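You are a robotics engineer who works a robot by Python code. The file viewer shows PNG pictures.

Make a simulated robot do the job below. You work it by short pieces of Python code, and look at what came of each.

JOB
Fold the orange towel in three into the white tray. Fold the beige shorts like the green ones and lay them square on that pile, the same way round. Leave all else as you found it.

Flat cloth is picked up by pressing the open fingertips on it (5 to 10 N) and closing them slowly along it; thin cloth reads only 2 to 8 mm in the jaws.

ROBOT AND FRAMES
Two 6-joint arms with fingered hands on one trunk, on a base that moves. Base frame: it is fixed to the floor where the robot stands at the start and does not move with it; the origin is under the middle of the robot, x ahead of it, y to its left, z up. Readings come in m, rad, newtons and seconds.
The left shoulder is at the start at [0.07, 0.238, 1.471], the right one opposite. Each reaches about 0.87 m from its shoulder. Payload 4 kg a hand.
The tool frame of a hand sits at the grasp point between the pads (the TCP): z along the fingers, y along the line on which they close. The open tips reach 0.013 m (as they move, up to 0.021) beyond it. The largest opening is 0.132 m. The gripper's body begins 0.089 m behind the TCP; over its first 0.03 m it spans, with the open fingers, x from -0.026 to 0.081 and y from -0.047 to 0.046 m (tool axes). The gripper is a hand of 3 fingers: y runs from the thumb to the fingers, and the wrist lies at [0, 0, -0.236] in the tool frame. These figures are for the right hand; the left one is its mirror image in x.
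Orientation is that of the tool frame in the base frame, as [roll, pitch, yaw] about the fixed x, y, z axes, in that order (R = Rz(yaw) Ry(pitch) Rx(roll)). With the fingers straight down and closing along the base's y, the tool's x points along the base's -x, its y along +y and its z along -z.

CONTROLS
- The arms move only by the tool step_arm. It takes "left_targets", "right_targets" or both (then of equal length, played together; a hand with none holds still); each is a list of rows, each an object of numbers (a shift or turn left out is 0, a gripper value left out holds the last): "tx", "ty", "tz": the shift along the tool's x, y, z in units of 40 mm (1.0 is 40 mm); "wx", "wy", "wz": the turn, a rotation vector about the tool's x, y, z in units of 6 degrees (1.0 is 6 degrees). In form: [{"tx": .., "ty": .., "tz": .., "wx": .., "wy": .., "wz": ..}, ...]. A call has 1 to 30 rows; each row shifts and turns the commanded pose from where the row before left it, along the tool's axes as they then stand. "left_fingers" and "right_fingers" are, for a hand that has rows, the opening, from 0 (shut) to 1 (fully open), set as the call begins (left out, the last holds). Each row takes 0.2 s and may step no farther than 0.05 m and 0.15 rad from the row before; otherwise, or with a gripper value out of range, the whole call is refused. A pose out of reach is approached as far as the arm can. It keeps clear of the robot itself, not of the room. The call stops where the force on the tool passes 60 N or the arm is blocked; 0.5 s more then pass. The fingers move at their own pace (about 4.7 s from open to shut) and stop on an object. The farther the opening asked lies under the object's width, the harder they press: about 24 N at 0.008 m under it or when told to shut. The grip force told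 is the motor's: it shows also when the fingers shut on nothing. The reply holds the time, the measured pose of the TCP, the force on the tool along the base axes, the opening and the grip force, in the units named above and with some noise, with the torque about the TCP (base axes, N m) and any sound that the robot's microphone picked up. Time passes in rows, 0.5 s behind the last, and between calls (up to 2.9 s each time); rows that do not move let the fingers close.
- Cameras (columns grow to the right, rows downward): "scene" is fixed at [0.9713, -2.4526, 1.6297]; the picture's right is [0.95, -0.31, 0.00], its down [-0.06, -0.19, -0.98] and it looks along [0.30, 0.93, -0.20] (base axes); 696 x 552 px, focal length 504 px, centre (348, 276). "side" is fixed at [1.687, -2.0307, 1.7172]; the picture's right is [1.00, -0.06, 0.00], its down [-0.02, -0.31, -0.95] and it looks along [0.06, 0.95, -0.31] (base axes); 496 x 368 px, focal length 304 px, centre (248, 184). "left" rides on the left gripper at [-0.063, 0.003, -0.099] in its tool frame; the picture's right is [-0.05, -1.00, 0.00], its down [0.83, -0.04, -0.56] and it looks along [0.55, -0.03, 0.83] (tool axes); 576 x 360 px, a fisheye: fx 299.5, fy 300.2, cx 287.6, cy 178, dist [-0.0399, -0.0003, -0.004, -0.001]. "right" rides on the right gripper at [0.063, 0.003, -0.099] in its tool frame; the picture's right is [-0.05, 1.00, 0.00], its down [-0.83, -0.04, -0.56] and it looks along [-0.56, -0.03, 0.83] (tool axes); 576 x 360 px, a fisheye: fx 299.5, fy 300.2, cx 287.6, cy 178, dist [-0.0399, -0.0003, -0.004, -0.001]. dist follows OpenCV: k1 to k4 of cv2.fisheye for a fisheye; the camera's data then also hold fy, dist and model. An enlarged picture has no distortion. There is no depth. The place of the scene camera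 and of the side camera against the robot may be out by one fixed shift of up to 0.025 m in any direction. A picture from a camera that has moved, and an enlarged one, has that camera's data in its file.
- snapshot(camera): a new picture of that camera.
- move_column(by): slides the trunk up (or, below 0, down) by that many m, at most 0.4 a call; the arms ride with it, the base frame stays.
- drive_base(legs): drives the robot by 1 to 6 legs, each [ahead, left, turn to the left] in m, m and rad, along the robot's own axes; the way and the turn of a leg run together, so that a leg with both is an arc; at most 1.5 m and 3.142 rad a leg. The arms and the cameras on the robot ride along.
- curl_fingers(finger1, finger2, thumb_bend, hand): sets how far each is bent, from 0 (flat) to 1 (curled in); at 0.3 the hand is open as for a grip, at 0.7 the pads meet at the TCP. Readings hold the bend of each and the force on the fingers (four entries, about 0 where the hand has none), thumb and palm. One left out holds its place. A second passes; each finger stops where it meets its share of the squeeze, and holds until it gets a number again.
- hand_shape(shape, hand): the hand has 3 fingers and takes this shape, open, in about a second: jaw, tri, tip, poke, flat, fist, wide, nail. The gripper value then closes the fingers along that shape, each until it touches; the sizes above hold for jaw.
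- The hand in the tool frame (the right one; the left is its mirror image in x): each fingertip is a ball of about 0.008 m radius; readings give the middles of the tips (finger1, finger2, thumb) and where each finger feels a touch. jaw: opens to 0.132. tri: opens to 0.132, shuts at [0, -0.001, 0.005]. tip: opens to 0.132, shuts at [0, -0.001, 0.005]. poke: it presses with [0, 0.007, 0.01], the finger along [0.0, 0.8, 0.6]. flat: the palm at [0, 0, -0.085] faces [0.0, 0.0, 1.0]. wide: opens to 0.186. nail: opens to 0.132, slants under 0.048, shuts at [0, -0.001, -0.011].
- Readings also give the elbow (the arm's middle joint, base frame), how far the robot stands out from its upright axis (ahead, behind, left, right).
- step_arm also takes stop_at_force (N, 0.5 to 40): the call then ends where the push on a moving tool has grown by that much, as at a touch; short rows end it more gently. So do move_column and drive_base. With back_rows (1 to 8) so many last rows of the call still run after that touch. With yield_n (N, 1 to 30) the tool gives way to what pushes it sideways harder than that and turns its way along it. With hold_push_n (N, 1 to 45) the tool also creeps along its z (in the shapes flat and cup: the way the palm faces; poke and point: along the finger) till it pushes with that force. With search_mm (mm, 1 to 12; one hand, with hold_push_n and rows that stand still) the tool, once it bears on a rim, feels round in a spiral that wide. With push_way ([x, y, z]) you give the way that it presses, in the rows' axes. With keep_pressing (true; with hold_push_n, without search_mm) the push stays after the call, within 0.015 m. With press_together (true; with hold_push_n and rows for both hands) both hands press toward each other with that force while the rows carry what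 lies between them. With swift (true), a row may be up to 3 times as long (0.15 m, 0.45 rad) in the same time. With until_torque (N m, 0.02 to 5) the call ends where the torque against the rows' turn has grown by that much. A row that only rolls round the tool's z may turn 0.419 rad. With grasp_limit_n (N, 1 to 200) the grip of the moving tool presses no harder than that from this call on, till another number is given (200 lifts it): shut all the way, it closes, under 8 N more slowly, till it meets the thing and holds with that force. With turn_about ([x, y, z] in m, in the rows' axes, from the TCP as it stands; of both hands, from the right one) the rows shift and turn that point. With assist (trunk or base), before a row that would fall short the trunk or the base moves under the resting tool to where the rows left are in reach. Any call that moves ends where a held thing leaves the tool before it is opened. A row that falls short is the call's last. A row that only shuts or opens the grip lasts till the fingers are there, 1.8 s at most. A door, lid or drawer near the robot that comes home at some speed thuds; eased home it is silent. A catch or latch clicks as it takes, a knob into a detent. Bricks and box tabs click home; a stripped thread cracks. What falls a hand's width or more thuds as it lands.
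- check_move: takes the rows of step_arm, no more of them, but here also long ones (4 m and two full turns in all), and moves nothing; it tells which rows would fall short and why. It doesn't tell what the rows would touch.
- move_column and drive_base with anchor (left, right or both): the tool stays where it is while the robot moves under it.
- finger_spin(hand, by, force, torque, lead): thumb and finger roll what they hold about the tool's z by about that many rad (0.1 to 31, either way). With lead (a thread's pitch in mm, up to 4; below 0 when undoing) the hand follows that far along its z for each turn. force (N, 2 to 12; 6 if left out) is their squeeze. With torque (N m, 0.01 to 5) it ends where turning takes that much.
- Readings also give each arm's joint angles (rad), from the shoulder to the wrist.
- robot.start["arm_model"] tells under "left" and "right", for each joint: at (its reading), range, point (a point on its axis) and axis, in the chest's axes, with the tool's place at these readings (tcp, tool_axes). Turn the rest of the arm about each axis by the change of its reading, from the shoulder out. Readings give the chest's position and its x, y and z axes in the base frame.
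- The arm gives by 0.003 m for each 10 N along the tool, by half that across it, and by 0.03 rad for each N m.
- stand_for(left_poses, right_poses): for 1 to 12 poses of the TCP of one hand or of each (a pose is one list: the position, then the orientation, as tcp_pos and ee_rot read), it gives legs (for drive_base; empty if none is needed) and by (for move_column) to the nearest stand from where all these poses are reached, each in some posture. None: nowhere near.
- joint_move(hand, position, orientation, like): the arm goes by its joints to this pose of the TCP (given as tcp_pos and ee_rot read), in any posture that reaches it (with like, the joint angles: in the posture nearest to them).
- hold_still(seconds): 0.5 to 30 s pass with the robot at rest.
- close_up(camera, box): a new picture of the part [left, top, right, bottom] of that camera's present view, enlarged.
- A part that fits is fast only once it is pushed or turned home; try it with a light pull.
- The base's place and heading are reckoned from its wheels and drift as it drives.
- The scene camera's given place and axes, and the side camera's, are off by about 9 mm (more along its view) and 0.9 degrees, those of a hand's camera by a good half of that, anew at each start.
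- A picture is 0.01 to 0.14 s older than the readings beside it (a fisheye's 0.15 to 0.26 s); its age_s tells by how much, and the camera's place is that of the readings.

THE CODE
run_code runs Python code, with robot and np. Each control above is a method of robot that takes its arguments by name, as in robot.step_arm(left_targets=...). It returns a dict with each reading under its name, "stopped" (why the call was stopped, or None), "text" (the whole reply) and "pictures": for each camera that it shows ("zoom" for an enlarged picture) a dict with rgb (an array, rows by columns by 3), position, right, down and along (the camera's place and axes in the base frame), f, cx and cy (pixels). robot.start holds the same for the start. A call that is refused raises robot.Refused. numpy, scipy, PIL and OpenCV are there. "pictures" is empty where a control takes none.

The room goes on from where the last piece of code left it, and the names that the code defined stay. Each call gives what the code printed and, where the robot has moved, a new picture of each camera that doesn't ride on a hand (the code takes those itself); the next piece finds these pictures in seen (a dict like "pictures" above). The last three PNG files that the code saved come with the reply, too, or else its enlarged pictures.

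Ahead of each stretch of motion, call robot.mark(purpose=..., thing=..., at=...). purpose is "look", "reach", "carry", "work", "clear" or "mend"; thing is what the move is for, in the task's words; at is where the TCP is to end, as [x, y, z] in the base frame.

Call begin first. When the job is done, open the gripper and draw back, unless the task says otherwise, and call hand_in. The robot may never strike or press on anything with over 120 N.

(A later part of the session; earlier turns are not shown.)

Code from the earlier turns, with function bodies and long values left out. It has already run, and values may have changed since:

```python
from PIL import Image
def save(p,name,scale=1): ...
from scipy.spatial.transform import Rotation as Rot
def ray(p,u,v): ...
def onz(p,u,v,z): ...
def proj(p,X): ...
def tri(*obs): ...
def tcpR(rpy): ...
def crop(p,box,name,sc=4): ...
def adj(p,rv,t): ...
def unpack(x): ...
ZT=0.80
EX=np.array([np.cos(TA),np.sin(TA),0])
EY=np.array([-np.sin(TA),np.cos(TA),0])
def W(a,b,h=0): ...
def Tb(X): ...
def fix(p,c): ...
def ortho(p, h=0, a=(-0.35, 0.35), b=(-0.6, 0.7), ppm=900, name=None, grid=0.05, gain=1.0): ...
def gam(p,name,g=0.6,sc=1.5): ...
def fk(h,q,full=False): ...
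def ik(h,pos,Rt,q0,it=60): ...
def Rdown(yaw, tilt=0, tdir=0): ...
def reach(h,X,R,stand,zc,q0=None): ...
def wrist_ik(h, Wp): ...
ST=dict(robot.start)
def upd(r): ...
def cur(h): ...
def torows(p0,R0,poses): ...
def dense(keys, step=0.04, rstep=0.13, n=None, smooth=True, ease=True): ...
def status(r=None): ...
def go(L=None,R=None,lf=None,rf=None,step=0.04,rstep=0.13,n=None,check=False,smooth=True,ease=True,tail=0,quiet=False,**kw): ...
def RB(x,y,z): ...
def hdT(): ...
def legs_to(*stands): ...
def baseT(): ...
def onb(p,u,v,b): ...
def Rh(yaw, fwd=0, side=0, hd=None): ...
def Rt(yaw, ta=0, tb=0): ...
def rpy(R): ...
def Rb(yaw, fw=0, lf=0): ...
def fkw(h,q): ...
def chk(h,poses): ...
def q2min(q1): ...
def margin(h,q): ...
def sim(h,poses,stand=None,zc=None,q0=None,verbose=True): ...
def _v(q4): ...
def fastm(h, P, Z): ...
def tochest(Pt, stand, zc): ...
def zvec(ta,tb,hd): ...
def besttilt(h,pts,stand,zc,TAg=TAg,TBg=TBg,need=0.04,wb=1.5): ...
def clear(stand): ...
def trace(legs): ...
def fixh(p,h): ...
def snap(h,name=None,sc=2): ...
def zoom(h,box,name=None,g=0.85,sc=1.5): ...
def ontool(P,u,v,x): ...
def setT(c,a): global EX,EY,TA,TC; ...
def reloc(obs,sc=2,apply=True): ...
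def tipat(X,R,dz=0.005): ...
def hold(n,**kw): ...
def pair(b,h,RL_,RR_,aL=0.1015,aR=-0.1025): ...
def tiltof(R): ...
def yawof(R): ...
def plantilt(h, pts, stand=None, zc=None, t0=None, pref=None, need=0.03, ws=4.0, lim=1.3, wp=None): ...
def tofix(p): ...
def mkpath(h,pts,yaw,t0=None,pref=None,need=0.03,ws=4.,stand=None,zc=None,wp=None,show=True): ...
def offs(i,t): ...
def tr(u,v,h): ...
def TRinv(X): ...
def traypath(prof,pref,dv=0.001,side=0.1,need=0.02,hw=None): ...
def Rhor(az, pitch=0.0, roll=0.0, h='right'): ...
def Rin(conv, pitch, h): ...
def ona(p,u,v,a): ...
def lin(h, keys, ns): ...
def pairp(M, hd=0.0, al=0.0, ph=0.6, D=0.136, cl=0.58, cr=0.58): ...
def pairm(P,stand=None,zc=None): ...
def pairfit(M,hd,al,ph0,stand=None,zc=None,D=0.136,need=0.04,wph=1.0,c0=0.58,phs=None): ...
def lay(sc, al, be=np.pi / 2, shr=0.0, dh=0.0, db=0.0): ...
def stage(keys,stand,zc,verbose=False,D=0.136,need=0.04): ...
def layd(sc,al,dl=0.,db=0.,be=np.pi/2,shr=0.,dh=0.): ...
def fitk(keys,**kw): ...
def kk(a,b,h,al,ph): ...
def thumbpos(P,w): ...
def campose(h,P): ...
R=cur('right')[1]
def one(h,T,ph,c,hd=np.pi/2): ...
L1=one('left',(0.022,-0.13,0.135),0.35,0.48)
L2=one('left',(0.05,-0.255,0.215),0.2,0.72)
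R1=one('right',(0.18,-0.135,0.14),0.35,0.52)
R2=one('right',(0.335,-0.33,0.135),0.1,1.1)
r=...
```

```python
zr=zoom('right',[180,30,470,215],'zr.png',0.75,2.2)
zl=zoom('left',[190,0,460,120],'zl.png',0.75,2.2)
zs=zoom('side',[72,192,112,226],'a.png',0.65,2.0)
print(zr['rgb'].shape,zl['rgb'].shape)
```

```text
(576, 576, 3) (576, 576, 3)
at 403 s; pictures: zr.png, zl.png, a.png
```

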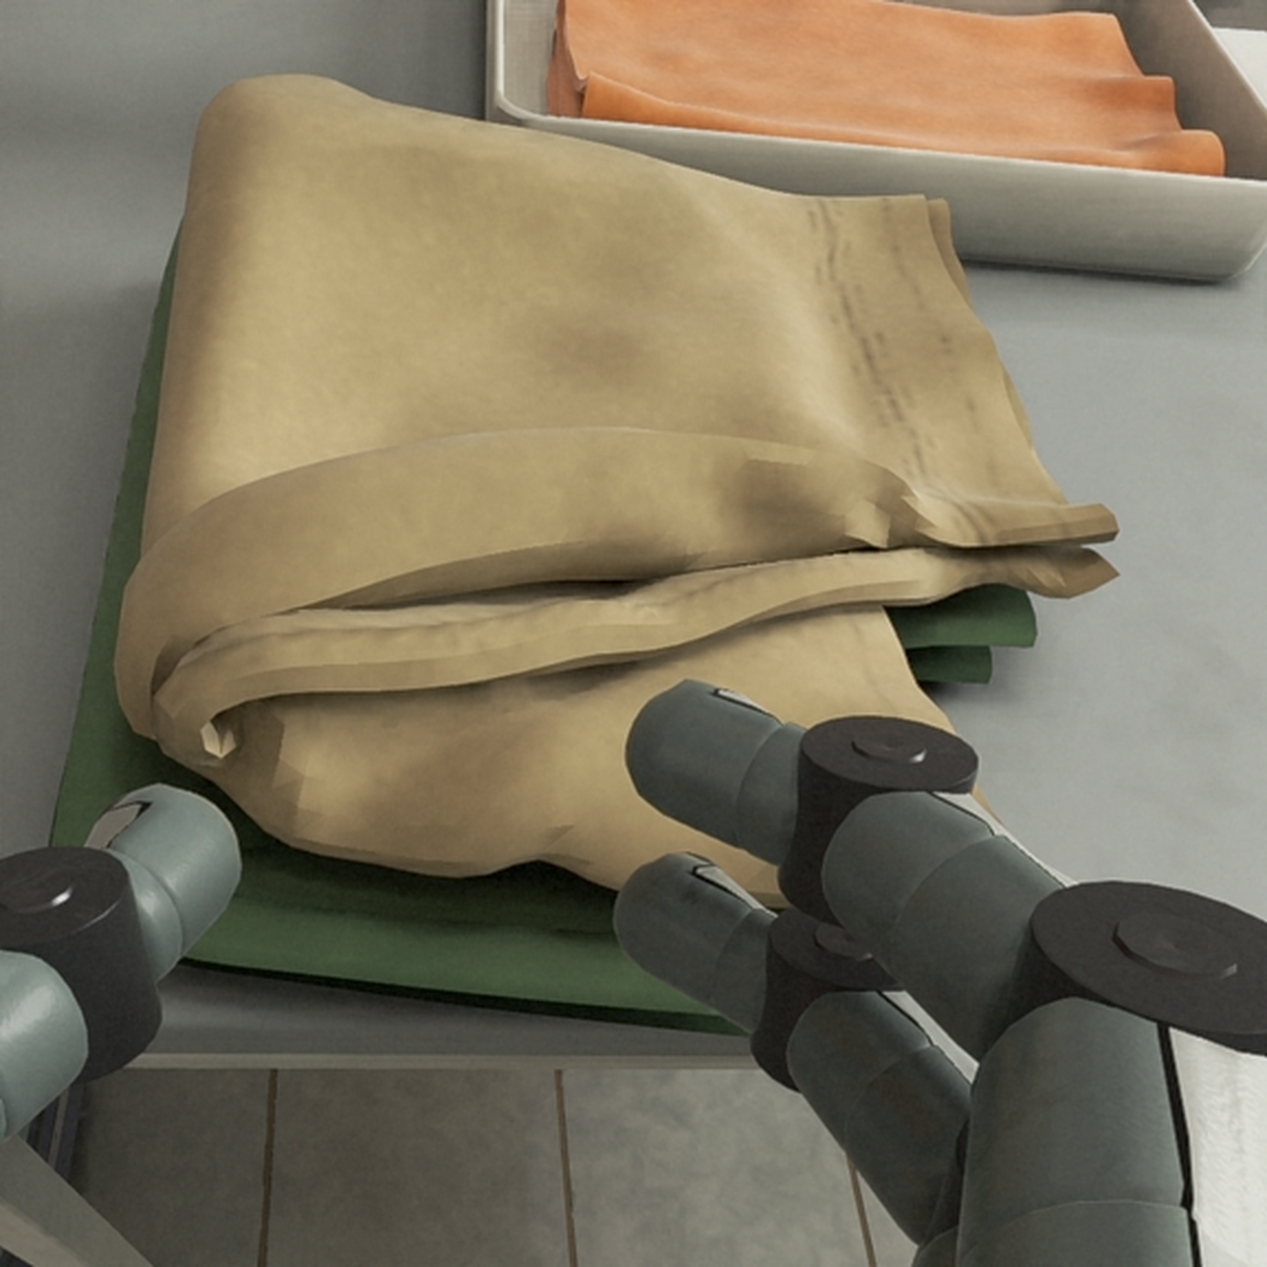

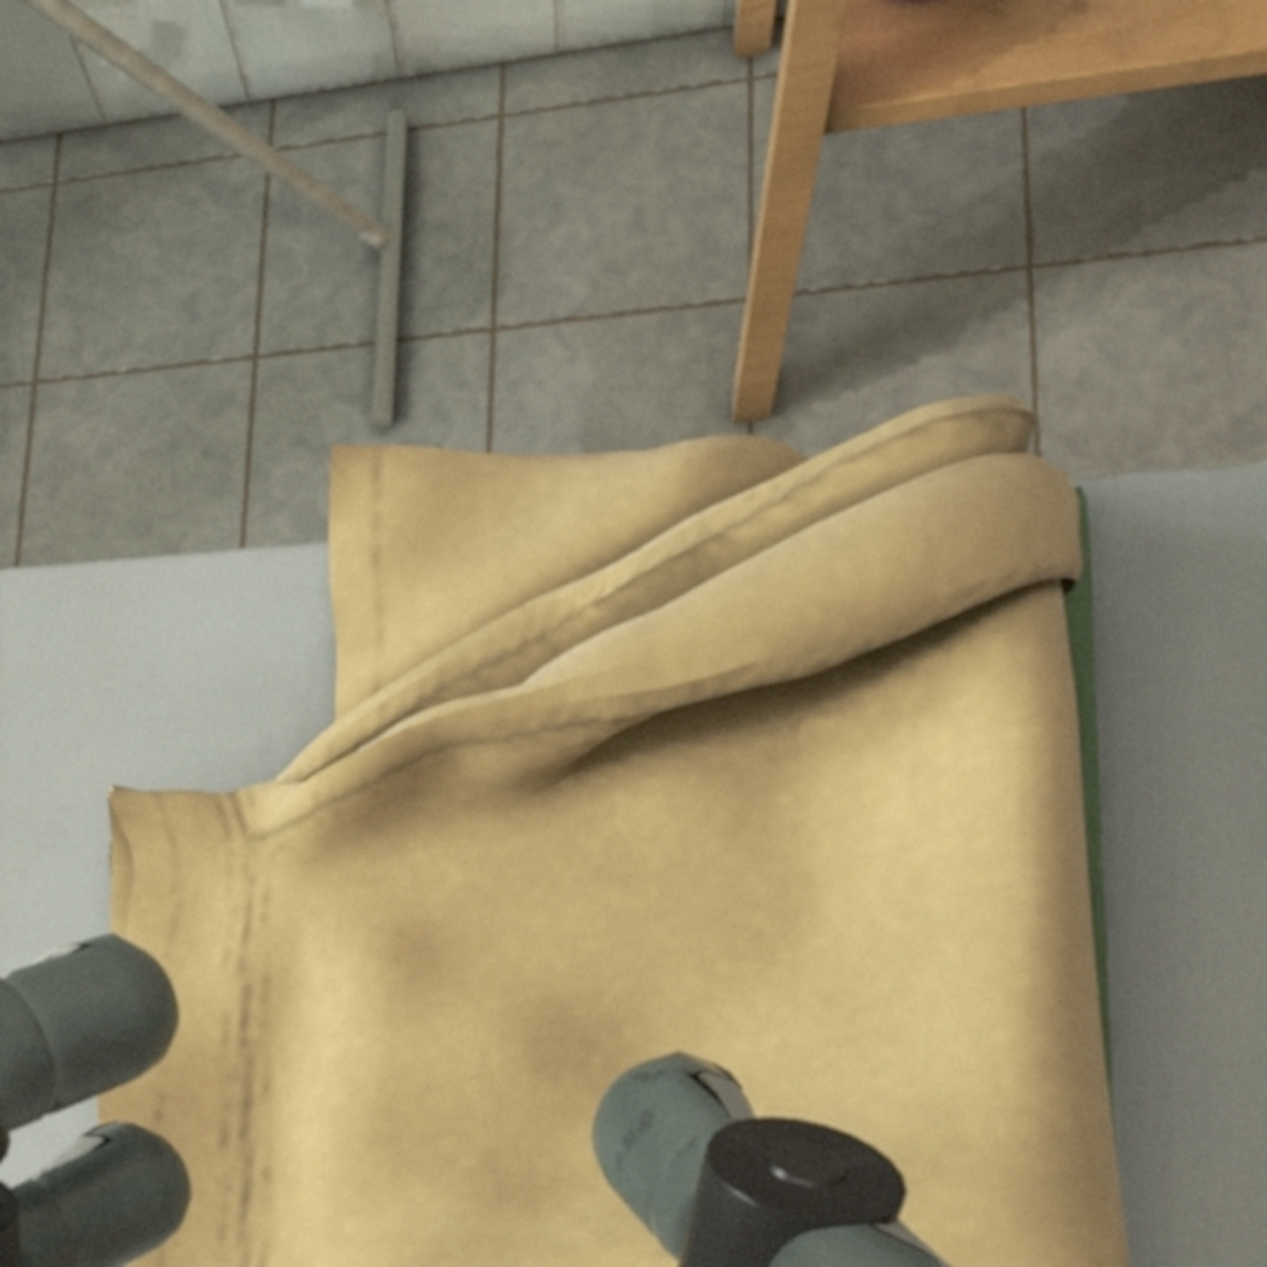

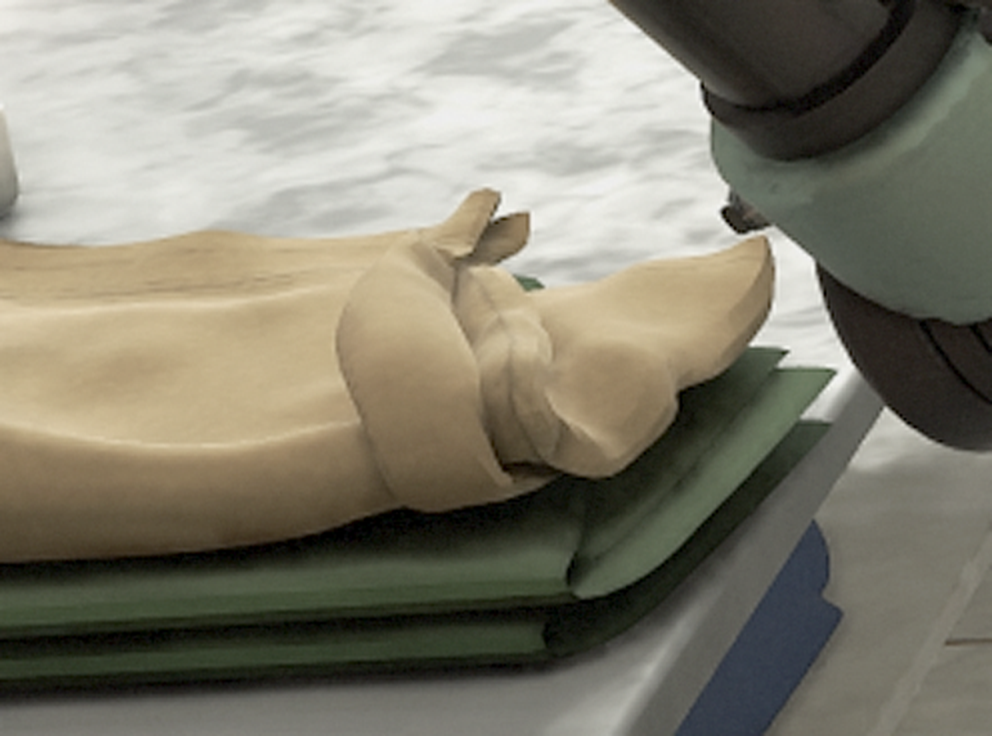

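```python
for c in (1.3,1.45,1.57):
    for hd in (np.pi/2,np.pi/2-0.2):
        Rr=one('right',(0.345,-0.28,0.02),0.0,c,hd); print(c,hd,pairm([cur('left'),Rr]),campose('right',Rr))
Rr=one('right',(0.345,-0.28,0.015),0.0,1.5,np.pi/2-0.1)
r=go(None,[one('right',(0.35,-0.305,0.08),0.05,1.3),Rr],check=True)
```

```text
1.3 1.5707963267948966 [0.15, -0.19] (array([ 0.424, -0.277,  0.107]), array([-0.65, -0.03, -0.76]))
1.3 1.3707963267948966 [0.15, -0.05] (array([ 0.423, -0.293,  0.107]), array([-0.64,  0.1 , -0.76]))
1.45 1.5707963267948966 [0.15, -0.28] (array([ 0.436, -0.277,  0.094]), array([-0.76, -0.03, -0.65]))
1.45 1.3707963267948966 [0.15, -0.15] (array([ 0.434, -0.295,  0.094]), array([-0.75,  0.12, -0.65]))
1.57 1.5707963267948966 [0.15, -0.36] (array([ 0.444, -0.277,  0.083]), array([-0.83, -0.03, -0.56]))
1.57 1.3707963267948966 [0.15, -0.22] (array([ 0.443, -0.297,  0.083]), array([-0.82,  0.14, -0.56]))
5 rows: right hand would fall short: row 3, 4, 5 (row 3: the arm is stretched; short by 0.004 m and 0.017 rad; the last pose is in reach with the trunk moved by -0.2 m; with assist the robot looks for a place from which the rows are in reach)
right fingertips at the last pose, as now bent (base frame): [[0.818, 0.08, 0.826], [0.82, 0.08, 0.802], [0.823, 0.017, 0.814]]
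at 403 s; pictures: scene, side
```

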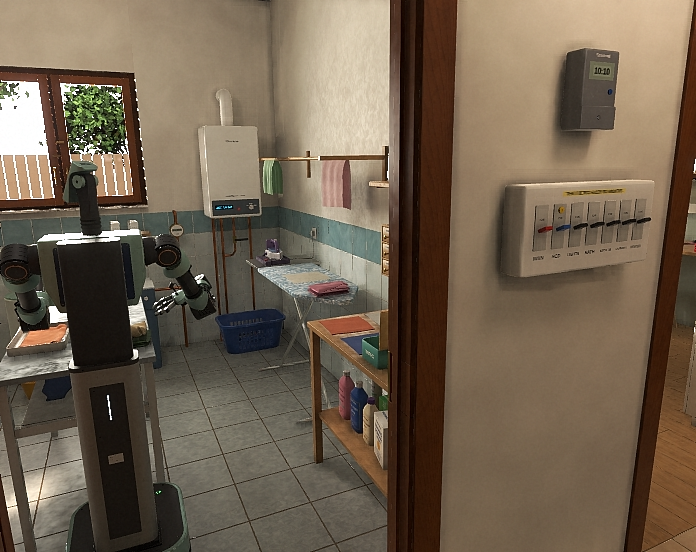

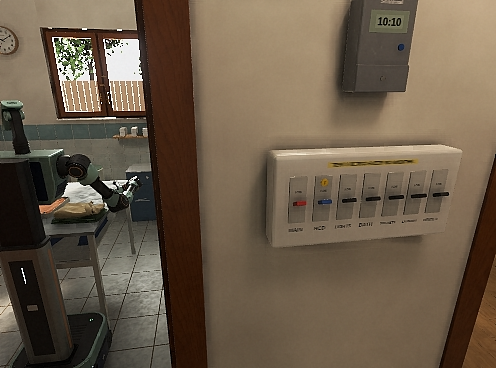

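```python
def curve3(pa,ua,pb,ub,sa=2.2,sb=2.2):
    ub=np.array(ub,float)/sb; t=np.linspace(0,len(ub)-1,200); U=np.stack([np.interp(t,np.arange(len(ub)),ub[:,k]) for k in(0,1)],1); out=[]
    for u in np.array(ua,float)/sa:
        best=min(((tri((pa,*u),(pb,*v))) for v in U),key=lambda x:sum(x[1])); out.append(Tb(best[0])); print(u*sa,Tb(best[0]).round(3),best[1])
    return np.array(out)
print('edge')
E=curve3(zl,[(1075,580),(1000,598),(900,640),(800,675),(700,690),(600,695),(520,690),(420,718),(300,795)],zr,[(116,680),(120,620),(142,560),(200,512),(280,478),(380,448),(480,431),(600,427),(720,437),(820,449),(880,465),(920,490)])
print('far edge')
E2=curve3(zl,[(1020,402),(960,398),(900,415),(800,457),(700,512),(600,570),(500,617),(400,677),(320,735)],zr,[(205,745),(215,705),(260,678),(350,662),(450,660),(550,645),(650,625),(720,600),(800,585),(900,580)])
print('corner',Tb(tri((zl,112/2.2,790/2.2),(zr,1105/2.2,505/2.2))[0]).round(3))
print('loop top left',Tb(onz(zr,280/2.2,75/2.2,ZT+0.075)).round(3))
print({k:v for k,v in ST.items() if 'stand' in k or 'out' in k})
print([ (np.round(j['range'],2)) for j in robot.start['arm_model']['right']['joints']] if 'joints' in robot.start['arm_model']['right'] else robot.start['arm_model']['right'].keys())
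```

```text
edge
[1075.  580.] [ 0.227 -0.396  0.051] [0.0, 0.0]
[1000.  598.] [ 0.205 -0.368  0.077] [0.0, 0.0]
[900. 640.] [ 0.194 -0.344  0.08 ] [0.0001, 0.0001]
[800. 675.] [ 0.186 -0.322  0.081] [0.0002, 0.0002]
[700. 690.] [ 0.182 -0.298  0.082] [0.0003, 0.0003]
[600. 695.] [ 0.182 -0.274  0.083] [0.0001, 0.0001]
[520. 690.] [ 0.184 -0.255  0.084] [0.0003, 0.0003]
[420. 718.] [ 0.181 -0.229  0.079] [0.0, 0.0]
[300. 795.] [ 0.17  -0.194  0.063] [0.0001, 0.0001]
far edge
[1020.  402.] [ 0.265 -0.374  0.066] [0.0041, 0.0041]
[960. 398.] [ 0.259 -0.361  0.077] [0.0001, 0.0001]
[900. 415.] [ 0.255 -0.346  0.078] [0.0001, 0.0001]
[800. 457.] [ 0.249 -0.323  0.074] [0.0, 0.0]
[700. 512.] [ 0.24  -0.299  0.069] [0.0001, 0.0001]
[600. 570.] [ 0.229 -0.273  0.065] [0.0002, 0.0002]
[500. 617.] [ 0.218 -0.247  0.064] [0.0002, 0.0002]
[400. 677.] [ 0.206 -0.219  0.059] [0.0002, 0.0002]
[320. 735.] [ 0.195 -0.195  0.05 ] [0.0001, 0.0001]
corner [ 0.176 -0.137  0.061]
loop top left [-0.001 -0.366  0.075]
{'stands out': [0.65, 0.26, 0.3, 0.46], "left joints allow a turn about the tool's z of": [3.142, -2.618], "right joints allow a turn about the tool's z of": [2.967, -2.967]}
dict_keys(['at', 'range', 'point', 'axis', 'slides', 'tcp', 'tool_axes'])
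at 403 s; pictures: none, as the robot has not moved
```

```python
for T in [(0.195,-0.34,0.072),(0.26,-0.35,0.07)]:
    print(T)
    for tb in (-0.2,0,0.2,0.4,0.6):
        print(' tb',tb,[pairm([cur('left'),(W(*T),Rt(0,ta,tb))])[1] for ta in (0.1,0,-0.1,-0.2,-0.3,-0.4,-0.5)])
for T in [(0.05,-0.37,0.06),(0.1,-0.37,0.06),(0.13,-0.37,0.06)]:
    print('L',T)
    for tb in (0,0.2,0.4):
        print(' tb',tb,[pairm([(W(*T),Rt(0,ta,tb)),cur('right')])[0] for ta in (0.2,0.4,0.6,0.8,1.0)])
```

```text
(0.195, -0.34, 0.072)
 tb -0.2 [-0.24, -0.2, -0.16, -0.12, -0.07, -0.02, 0.02]
 tb 0 [-0.41, -0.36, -0.3, -0.24, -0.18, -0.11, -0.05]
 tb 0.2 [-0.52, -0.47, -0.4, -0.32, -0.24, -0.16, -0.09]
 tb 0.4 [-0.65, -0.58, -0.5, -0.41, -0.32, -0.22, -0.13]
 tb 0.6 [-0.75, -0.68, -0.59, -0.49, -0.38, -0.27, -0.17]
(0.26, -0.35, 0.07)
 tb -0.2 [-0.16, -0.11, -0.1, -0.1, -0.08, -0.06, -0.02]
 tb 0 [-0.28, -0.21, -0.14, -0.07, 0.0, 0.05, 0.09]
 tb 0.2 [-0.36, -0.28, -0.2, -0.11, -0.03, 0.06, 0.14]
 tb 0.4 [-0.45, -0.36, -0.26, -0.16, -0.06, 0.04, 0.13]
 tb 0.6 [-0.53, -0.43, -0.32, -0.2, -0.09, 0.02, 0.12]
L (0.05, -0.37, 0.06)
 tb 0 [-0.2, -0.04, 0.1, 0.21, 0.29]
 tb 0.2 [-0.28, -0.09, 0.08, 0.22, 0.3]
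 tb 0.4 [-0.37, -0.15, 0.05, 0.2, 0.3]
L (0.1, -0.37, 0.06)
 tb 0 [-0.34, -0.2, -0.06, 0.06, 0.15]
 tb 0.2 [-0.45, -0.28, -0.11, 0.04, 0.14]
 tb 0.4 [-0.58, -0.37, -0.16, 0.01, 0.12]
L (0.13, -0.37, 0.06)
 tb 0 [-0.42, -0.29, -0.15, -0.03, 0.07]
 tb 0.2 [-0.54, -0.38, -0.21, -0.06, 0.05]
 tb 0.4 [-0.68, -0.49, -0.28, -0.11, 0.02]
at 403 s; pictures: none, as the robot has not moved
```

```python
for az in (2.0,2.3,2.6,2.9):
  for pitch in (0.0,0.25):
    print('az',az,'pitch',pitch,[(T,pairm([cur('left'),(W(*T),Rhor(az,pitch))])[1],campose('right',(W(*T),Rhor(az,pitch)))[0].tolist()) for T in [(0.35,-0.32,0.02),(0.35,-0.24,0.02)]])
def mr(h,T,R,stand,zc): 
    P=[(W(*T),R)]*2; return pairm(P,stand,zc)[0 if h=='left' else 1]
for st in [(0.0,-0.846,1.54),(-0.05,-0.846,1.54),(0.125,-0.87,1.85),(0.2,-0.87,2.0),(0.3,-0.85,2.1),(0.4,-0.8,2.3)]:
    for zc in (1.29,1.40):
        print(st,zc,[mr('right',(0.195,-0.34,0.072),Rt(0,ta,0),st,zc) for ta in (0.3,0.15,0)],mr('right',(0.265,-0.35,0.065),Rt(0,-0.5,0),st,zc),[mr('right',(0.26,-0.22,0.045),Rhor(az,0.2),st,zc) for az in (2.3,2.7,3.1)])
```

```text
az 2.0 pitch 0.0 [((0.35, -0.32, 0.02), 0.33, [0.394, -0.409, 0.083]), ((0.35, -0.24, 0.02), 0.21, [0.394, -0.329, 0.083])]
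az 2.0 pitch 0.25 [((0.35, -0.32, 0.02), 0.36, [0.386, -0.392, 0.106]), ((0.35, -0.24, 0.02), 0.32, [0.386, -0.312, 0.106])]
az 2.3 pitch 0.0 [((0.35, -0.32, 0.02), 0.26, [0.418, -0.392, 0.083]), ((0.35, -0.24, 0.02), 0.08, [0.418, -0.312, 0.083])]
az 2.3 pitch 0.25 [((0.35, -0.32, 0.02), 0.44, [0.406, -0.378, 0.106]), ((0.35, -0.24, 0.02), 0.24, [0.406, -0.298, 0.106])]
az 2.6 pitch 0.0 [((0.35, -0.32, 0.02), 0.09, [0.436, -0.368, 0.083]), ((0.35, -0.24, 0.02), -0.1, [0.436, -0.288, 0.083])]
az 2.6 pitch 0.25 [((0.35, -0.32, 0.02), 0.26, [0.42, -0.359, 0.106]), ((0.35, -0.24, 0.02), 0.05, [0.42, -0.279, 0.106])]
az 2.9 pitch 0.0 [((0.35, -0.32, 0.02), -0.1, [0.447, -0.341, 0.083]), ((0.35, -0.24, 0.02), -0.31, [0.447, -0.261, 0.083])]
az 2.9 pitch 0.25 [((0.35, -0.32, 0.02), 0.07, [0.429, -0.336, 0.106]), ((0.35, -0.24, 0.02), -0.16, [0.429, -0.256, 0.106])]
(0.0, -0.846, 1.54) 1.29 [-0.22, -0.13, -0.03] 0.16 [0.19, -0.09, -0.38]
(0.0, -0.846, 1.54) 1.4 [-0.14, -0.07, 0.01] 0.28 [-0.13, -0.37, -0.64]
(-0.05, -0.846, 1.54) 1.29 [-0.08, 0.02, -0.01] 0.19 [0.12, -0.16, -0.46]
(-0.05, -0.846, 1.54) 1.4 [-0.03, 0.04, 0.13] 0.23 [-0.19, -0.44, -0.71]
(0.125, -0.87, 1.85) 1.29 [-0.12, -0.04, -0.04] 0.39 [0.4, 0.16, -0.13]
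(0.125, -0.87, 1.85) 1.4 [-0.06, 0.0, 0.09] 0.49 [0.05, -0.16, -0.41]
(0.2, -0.87, 2.0) 1.29 [-0.1, -0.06, -0.05] 0.51 [0.5, 0.28, 0.01]
(0.2, -0.87, 2.0) 1.4 [-0.05, 0.01, 0.09] 0.58 [0.14, -0.05, -0.29]
(0.3, -0.85, 2.1) 1.29 [-0.19, -0.15, -0.08] 0.42 [0.42, 0.41, 0.15]
(0.3, -0.85, 2.1) 1.4 [-0.13, -0.09, -0.03] 0.42 [0.21, 0.06, -0.16]
(0.4, -0.8, 2.3) 1.29 [-0.21, -0.19, -0.14] 0.35 [0.3, 0.56, 0.38]
(0.4, -0.8, 2.3) 1.4 [-0.14, -0.12, -0.08] 0.33 [0.25, 0.22, 0.04]
at 403 s; pictures: none, as the robot has not moved
```

```python
def Redge(az,pitch,roll):
    # hand in the plane of an edge that runs along az, then rolled about that edge; roll>0 raises the fingers (outer side)
    e=np.cos(az)*EX+np.sin(az)*EY
    return Rot.from_rotvec(-e*roll).as_matrix()@Rhor(az,pitch)
def axT(R): return np.array([[R[:,i]@EX,R[:,i]@EY,R[2,i]] for i in range(3)]).round(2)
print(axT(Redge(1.95,0.85,0.45)),axT(Redge(1.9,0.85,-0.8)))
res=[]
for a0 in (0.0,0.06,0.125,0.19,0.25):
  for yw in (1.7,1.85,2.0,2.15):
    for b0 in (-0.885,):
      for zc in (1.289,1.38):
        st=(a0,b0,yw)
        A=[mr('right',(0.2,-0.35,0.075),Redge(1.95,p_,0.45),st,zc) for p_ in (0.7,0.9,1.1)]
        B=[mr('right',(0.27,-0.365,0.068),Redge(1.9,p_,-0.8),st,zc) for p_ in (0.7,0.9,1.1)]
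        C=[mr('right',(0.26,-0.22,0.045),Rhor(az,0.2),st,zc) for az in (2.3,2.7,3.1)]
        if max(A)>0.02: print(st,zc,A,B,C)
```

```text
[[-0.54  0.59  0.59]
 [ 0.84  0.33  0.43]
 [ 0.06  0.73 -0.68]] [[ 0.21  0.86  0.46]
 [ 0.66  0.23 -0.72]
 [-0.72  0.45 -0.52]]
(0.0, -0.885, 1.7) 1.289 [0.21, 0.09, -0.01] [0.48, 0.49, 0.49] [0.17, -0.11, -0.4]
(0.0, -0.885, 1.7) 1.38 [0.19, 0.1, 0.03] [0.38, 0.34, 0.28] [-0.09, -0.34, -0.61]
(0.0, -0.885, 1.85) 1.289 [0.31, 0.3, 0.28] [0.11, 0.09, 0.17] [0.23, -0.04, -0.33]
(0.0, -0.885, 1.85) 1.38 [0.37, 0.31, 0.24] [0.42, 0.39, 0.33] [-0.03, -0.28, -0.55]
(0.0, -0.885, 2.0) 1.289 [0.25, 0.22, 0.25] [-0.16, -0.04, 0.0] [0.27, -0.0, -0.28]
(0.0, -0.885, 2.0) 1.38 [0.5, 0.5, 0.48] [0.39, 0.32, 0.31] [0.0, -0.24, -0.5]
(0.0, -0.885, 2.15) 1.289 [0.09, 0.13, 0.18] [-0.42, -0.32, -0.2] [0.29, 0.01, -0.26]
(0.0, -0.885, 2.15) 1.38 [0.32, 0.4, 0.44] [0.15, 0.15, 0.17] [0.02, -0.23, -0.48]
(0.06, -0.885, 1.85) 1.289 [0.13, 0.03, -0.05] [0.29, 0.25, 0.31] [0.31, 0.05, -0.24]
(0.06, -0.885, 1.85) 1.38 [0.14, 0.07, 0.01] [0.51, 0.48, 0.42] [0.04, -0.2, -0.47]
(0.06, -0.885, 2.0) 1.289 [0.26, 0.25, 0.25] [-0.09, 0.0, 0.0] [0.36, 0.1, -0.19]
(0.06, -0.885, 2.0) 1.38 [0.31, 0.26, 0.22] [0.44, 0.42, 0.4] [0.08, -0.16, -0.41]
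(0.06, -0.885, 2.15) 1.289 [0.2, 0.17, 0.2] [-0.32, -0.22, -0.09] [0.39, 0.12, -0.15]
(0.06, -0.885, 2.15) 1.38 [0.45, 0.46, 0.46] [0.2, 0.2, 0.19] [0.1, -0.13, -0.38]
(0.125, -0.885, 2.0) 1.38 [0.06, 0.01, -0.02] [0.52, 0.58, 0.55] [0.14, -0.08, -0.34]
(0.125, -0.885, 2.15) 1.289 [0.24, 0.22, 0.2] [-0.21, -0.1, 0.0] [0.47, 0.22, -0.06]
(0.125, -0.885, 2.15) 1.38 [0.23, 0.2, 0.18] [0.3, 0.31, 0.3] [0.17, -0.04, -0.29]
at 403 s; pictures: none, as the robot has not moved
```

```python
lg=legs_to((0.05,-0.875,1.86)); trace(lg); print(clear(baseT()))
```

```text
[-0.019  0.078  0.32 ] end [ 0.05  -0.875  1.86 ] min clear 0.043 9
0.05750135508589008
at 403 s; pictures: none, as the robot has not moved
```

```python
robot.mark(purpose='mend',thing='beige shorts',at=[float(x) for x in W(0.1,-0.32,0.136)])
r=upd(robot.drive_base(legs=lg)); status(); print(baseT())
pl=snap('left','l.png'); pr=snap('right','r.png')
i1=ortho(pl,0.0,(-0.35,0.36),(-0.6,0.1),900,None,gain=1.2)
i2=ortho(pr,0.05,(-0.08,0.36),(-0.52,-0.08),1400,None,gain=1.2)
Image.fromarray(np.hstack([i1[:616],i2])).save('o.png')
```

```text
l T [-0.206  -0.3381  0.2153] F [-0.1  0.2  0.6] w 0.0461 g 0.0 q [ 0.57  0.03  0.    1.6   0.78 -1.85  0.29]
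r T [ 0.0882 -0.3205  0.1362] F [-0.2 -0.2  0.8] w 0.0455 g 0.0 q [ 0.35  0.41  0.    1.36  1.5  -1.7  -0.01]
base [0.6203, -0.5814, 2.006] chest z 1.289 stopped None t 405.3
[ 0.0517 -0.8752  1.8634]
at 405 s; pictures: scene, side, l.png, r.png, o.png
```

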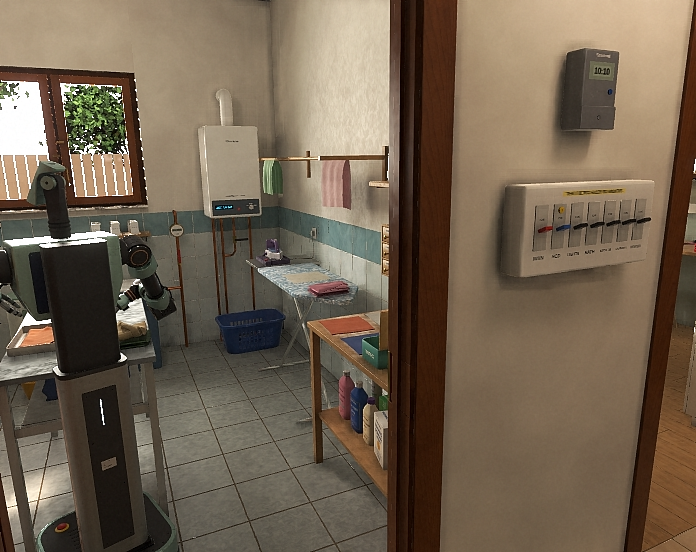

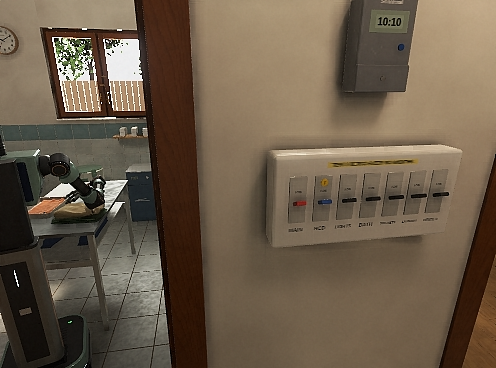

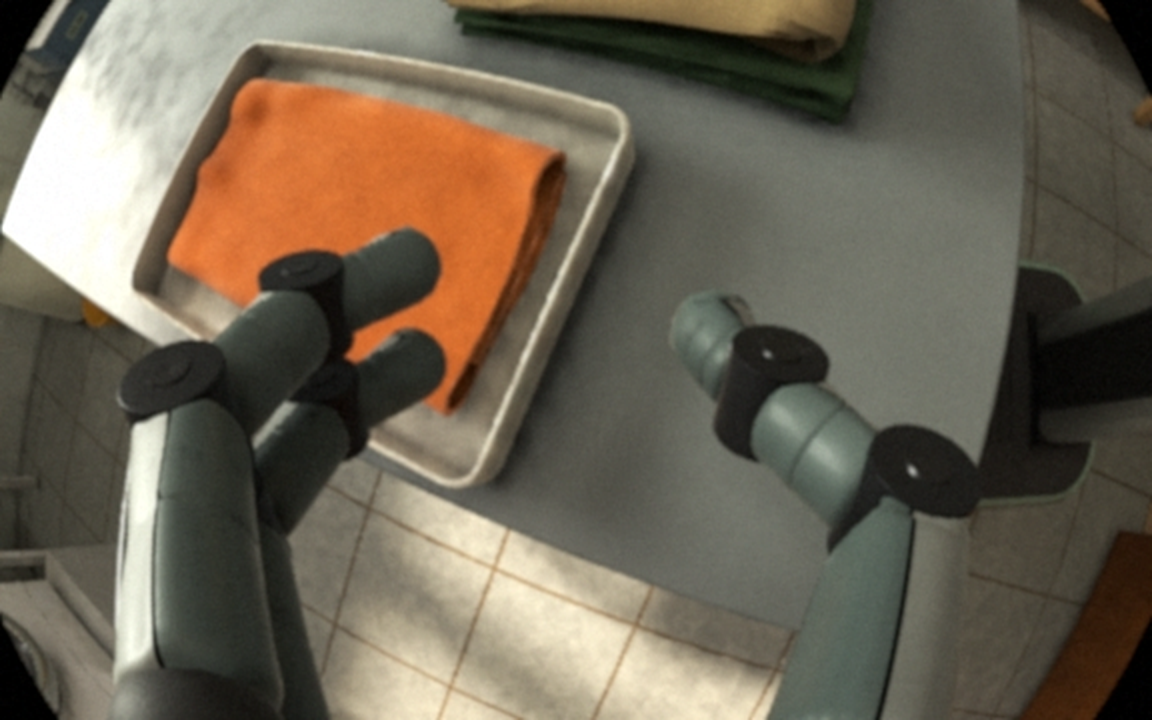

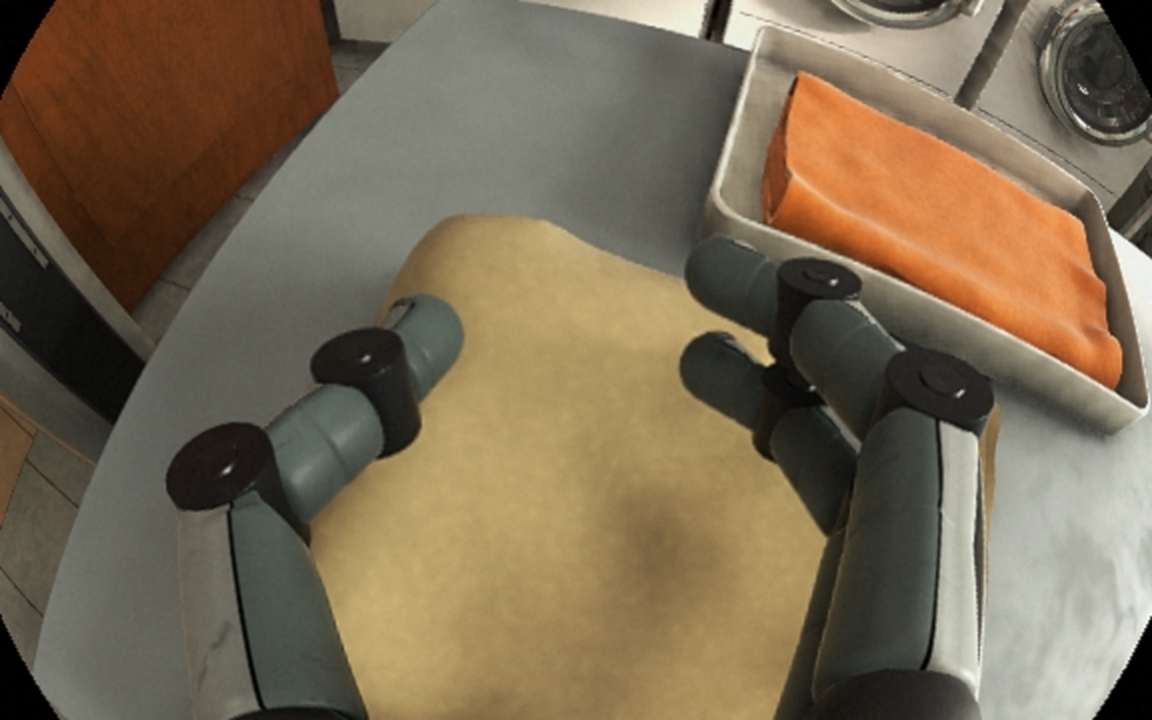

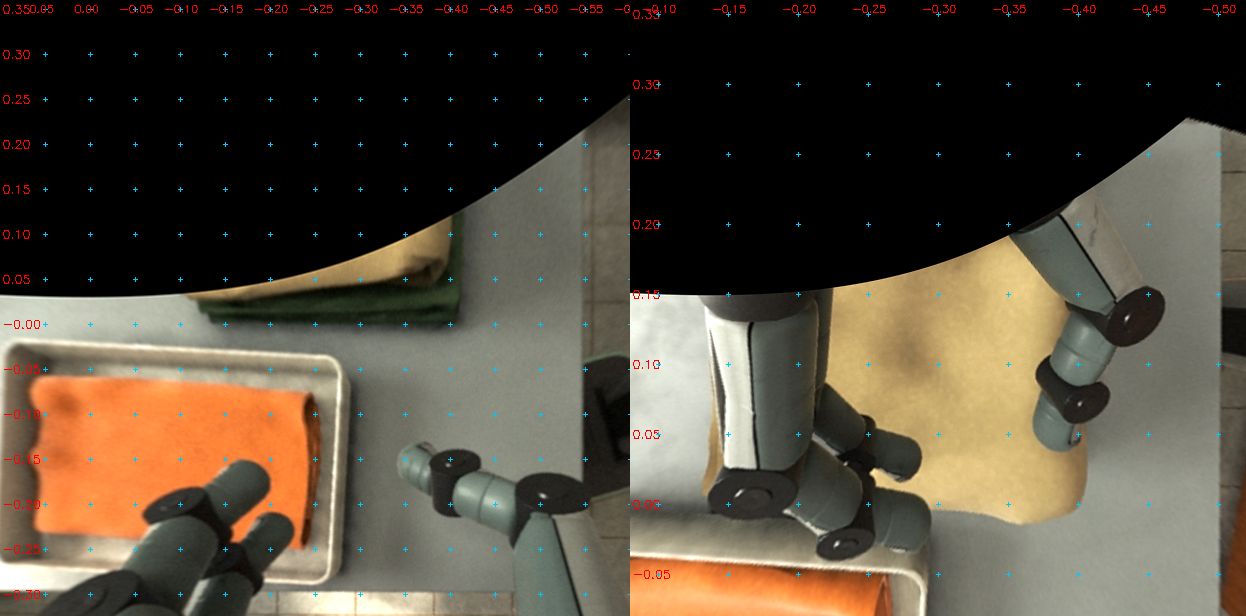

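```python
RA=Redge(1.95,0.85,0.6); print(axT(RA))
for T in [(0.175,-0.35,0.115),(0.18,-0.345,0.08),(0.213,-0.348,0.078)]: print(pairm([cur('left'),(W(*T),RA)]))
Rm=Rot.from_matrix(cur('right')[1]); Rmid=(Rm*Rot.from_rotvec((Rm.inv()*Rot.from_matrix(RA)).as_rotvec()*0.55)).as_matrix()
K=[(W(0.14,-0.335,0.145),Rmid),(W(0.178,-0.35,0.112),RA)]
r=go(None,K,check=True)
if 'fall short' not in r['text']:
    robot.mark(purpose='mend',thing='beige shorts',at=[float(x) for x in K[-1][0]])
    r=go(None,K,rf=0.24)
    pr=snap('right','r.png'); zs=zoom('side',[62,185,112,226],'a.png',0.65,2.0)
    for e in E: print(e.round(3),(proj(pr,W(*e)[None])[0]*2).round())
```

```text
[[-0.62  0.56  0.54]
 [ 0.77  0.31  0.56]
 [ 0.15  0.77 -0.62]]
[0.15, -0.23]
[0.15, -0.13]
[0.15, 0.04]
15 rows: right hand would fall short: row 14, 15 (row 14: the arm would meet the robot's body; short by 0.009 m and 0.105 rad; the last pose is in reach with the trunk moved by 0.2 m; with assist the robot looks for a place from which the rows are in reach)
right fingertips at the last pose, as now bent (base frame): [[0.684, -0.021, 0.933], [0.7, -0.032, 0.919], [0.647, -0.053, 0.891]]
at 405 s; pictures: scene, side
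```

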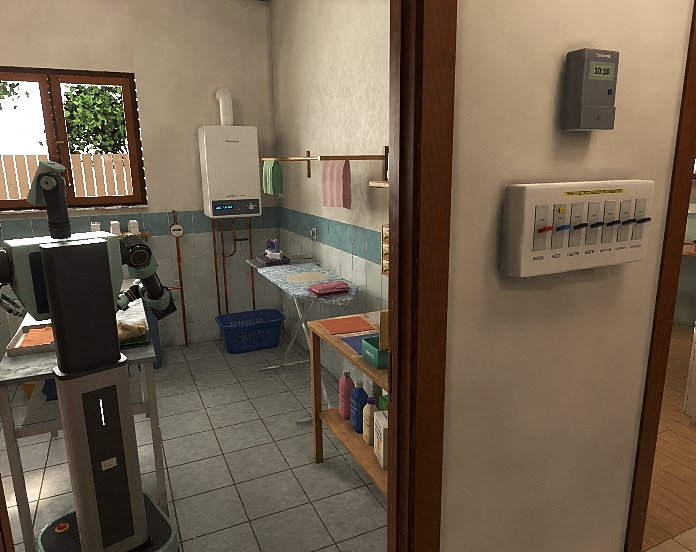

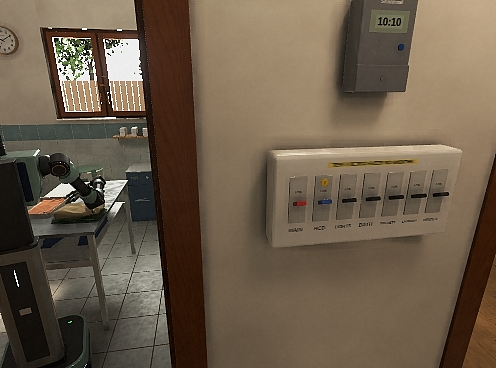

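```python
def bythumb(T,R,w): return (W(*T)-R@np.array([0,-(w/2+0.009),0.007]),R)
def tips(P,w):
    p,R=P; return [Tb(p+R@np.array(v)).round(3).tolist() for v in ([0,-(w/2+0.009),0.007],[0.012,w/2+0.008,0.007],[-0.012,w/2+0.008,0.007])]
for az,pt,ro in [(2.1,0.8,0.5),(2.1,0.7,0.5),(2.2,0.8,0.5),(2.05,0.7,0.45),(2.15,0.75,0.55)]:
    R_=Redge(az,pt,ro)
    print(az,pt,ro,[pairm([cur('left'),bythumb(T,R_,0.035)])[1] for T in [(0.172,-0.35,0.10),(0.18,-0.35,0.066),(0.197,-0.355,0.065)]],tips(bythumb((0.197,-0.355,0.065),R_,0.035),0.035))
```

```text
2.1 0.8 0.5 [0.19, 0.27, 0.26] [[0.197, -0.355, 0.065], [0.229, -0.327, 0.097], [0.244, -0.337, 0.083]]
2.1 0.7 0.5 [0.2, 0.29, 0.28] [[0.197, -0.355, 0.065], [0.229, -0.328, 0.098], [0.244, -0.336, 0.082]]
2.2 0.8 0.5 [0.19, 0.28, 0.27] [[0.197, -0.355, 0.065], [0.226, -0.324, 0.097], [0.242, -0.333, 0.083]]
2.05 0.7 0.45 [0.2, 0.29, 0.27] [[0.197, -0.355, 0.065], [0.231, -0.328, 0.096], [0.246, -0.338, 0.079]]
2.15 0.75 0.55 [0.19, 0.28, 0.27] [[0.197, -0.355, 0.065], [0.226, -0.326, 0.1], [0.242, -0.335, 0.085]]
at 405 s; pictures: none, as the robot has not moved
```

```python
RA=Redge(2.05,0.82,0.52)
Rmid=(Rm*Rot.from_rotvec((Rm.inv()*Rot.from_matrix(RA)).as_rotvec()*0.55)).as_matrix()
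K=[(W(0.145,-0.33,0.145),Rmid),bythumb((0.172,-0.35,0.098),RA,0.035)]
r=go(None,K,check=True)
if 'fall short' not in r['text']:
    robot.mark(purpose='mend',thing='beige shorts',at=[float(x) for x in K[-1][0]])
    r=go(None,K,rf=0.27)
    pr=snap('right','r.png'); zs=zoom('side',[62,185,112,226],'a.png',0.65,2.0)
    for e in E: print(e.round(3),(proj(pr,W(*e)[None])[0]*2).round())
```

```text
14 rows: every row is in reach
right fingertips at the last pose, as now bent (base frame): [[0.696, -0.011, 0.935], [0.713, -0.021, 0.92], [0.66, -0.049, 0.897]]
right err [-1.3  1.   0.1] rot 0.004
l T [-0.2061 -0.3379  0.2151] F [-0.3  0.1  0.6] w 0.0461 g 0.0 q [ 0.57  0.03  0.    1.6   0.78 -1.85  0.29]
r T [ 0.1912 -0.3437  0.1157] F [-0.4  0.   0.4] w 0.0357 g 0.1 q [-0.35 -0.04  0.    2.3  -0.27 -1.09  1.16]
base [0.6203, -0.5815, 2.006] chest z 1.289 stopped None t 409.1
[ 0.227 -0.396  0.051] [496. 577.]
[ 0.205 -0.368  0.077] [502. 467.]
[ 0.194 -0.344  0.08 ] [507. 368.]
[ 0.186 -0.322  0.081] [519. 281.]
[ 0.182 -0.298  0.082] [545. 209.]
[ 0.182 -0.274  0.083] [577. 150.]
[ 0.184 -0.255  0.084] [605. 114.]
[ 0.181 -0.229  0.079] [617.  70.]
[ 0.17  -0.194  0.063] [605.  27.]
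at 409 s; pictures: scene, side, r.png, a.png
```

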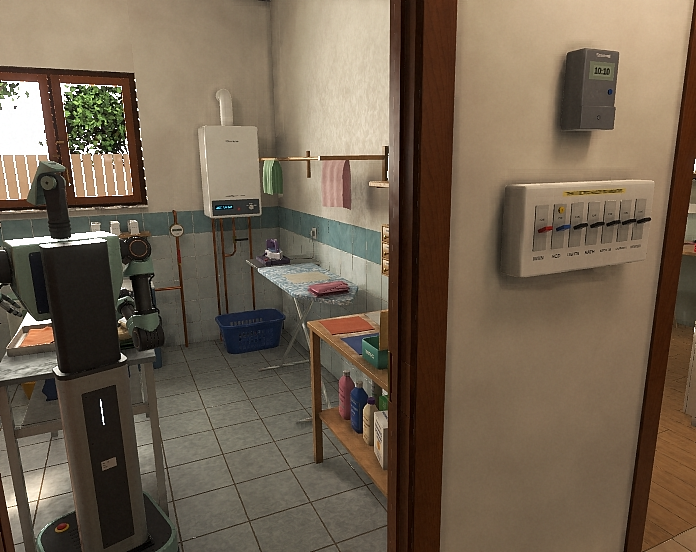

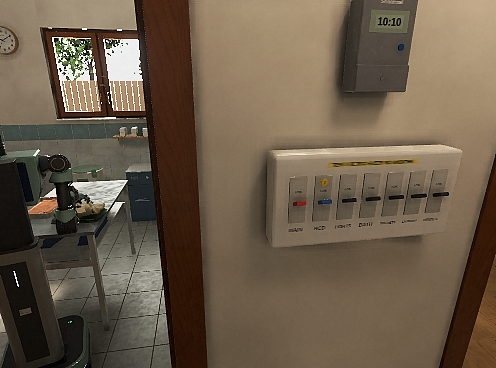

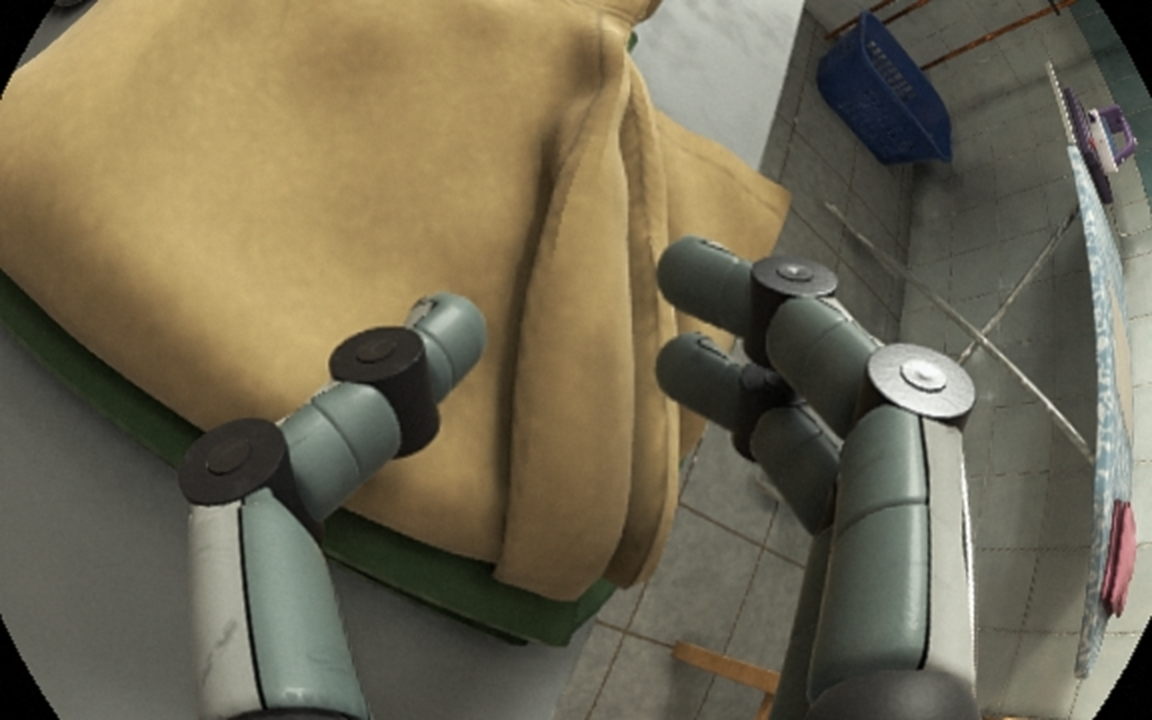

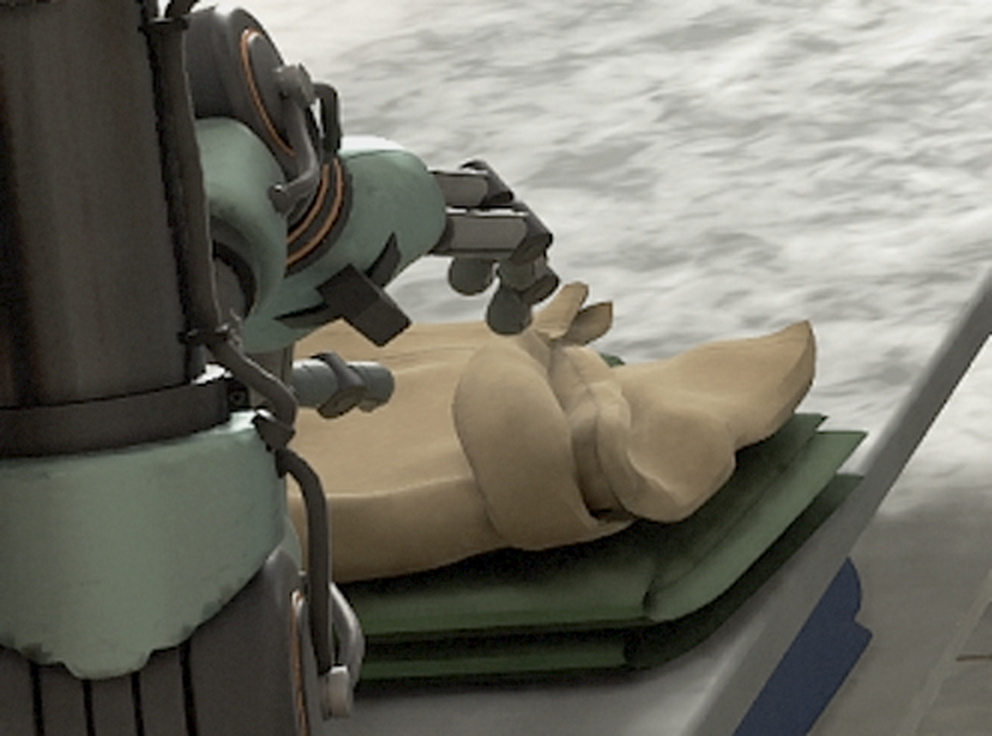

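```python
ek=[k for k in ST if 'elbow' in k]; print(ek,[Tb(ST[k]).round(3) for k in ek])
K=[bythumb((0.177,-0.351,0.076),RA,0.035),bythumb((0.186,-0.353,0.067),RA,0.035),bythumb((0.203,-0.357,0.0655),RA,0.035)]
robot.mark(purpose='mend',thing='beige shorts',at=[float(x) for x in K[-1][0]])
r=go(None,K,step=0.008)
print([Tb(ST[k]).round(3) for k in ek])
pr=snap('right','r.png'); zs=zoom('side',[62,185,112,226],'a.png',0.65,2.0)
```

```text
['left_elbow', 'right_elbow'] [array([-0.263, -0.688,  0.237]), array([ 0.27 , -0.821,  0.178])]
right err [-0.3 -0.1 -0.2] rot 0.006
l T [-0.2056 -0.3378  0.2152] F [-0.2  0.1  0.6] w 0.0461 g 0.0 q [ 0.57  0.03  0.    1.6   0.78 -1.85  0.29]
r T [ 0.223  -0.3519  0.0829] F [-0.7 -0.1  0.3] w 0.0357 g 0.1 q [-0.44  0.17  0.    2.25 -0.22 -0.99  1.35]
base [0.6203, -0.5815, 2.006] chest z 1.289 stopped None t 411.0
[array([-0.263, -0.688,  0.237]), array([ 0.339, -0.828,  0.191])]
at 411 s; pictures: scene, side, r.png, a.png
```

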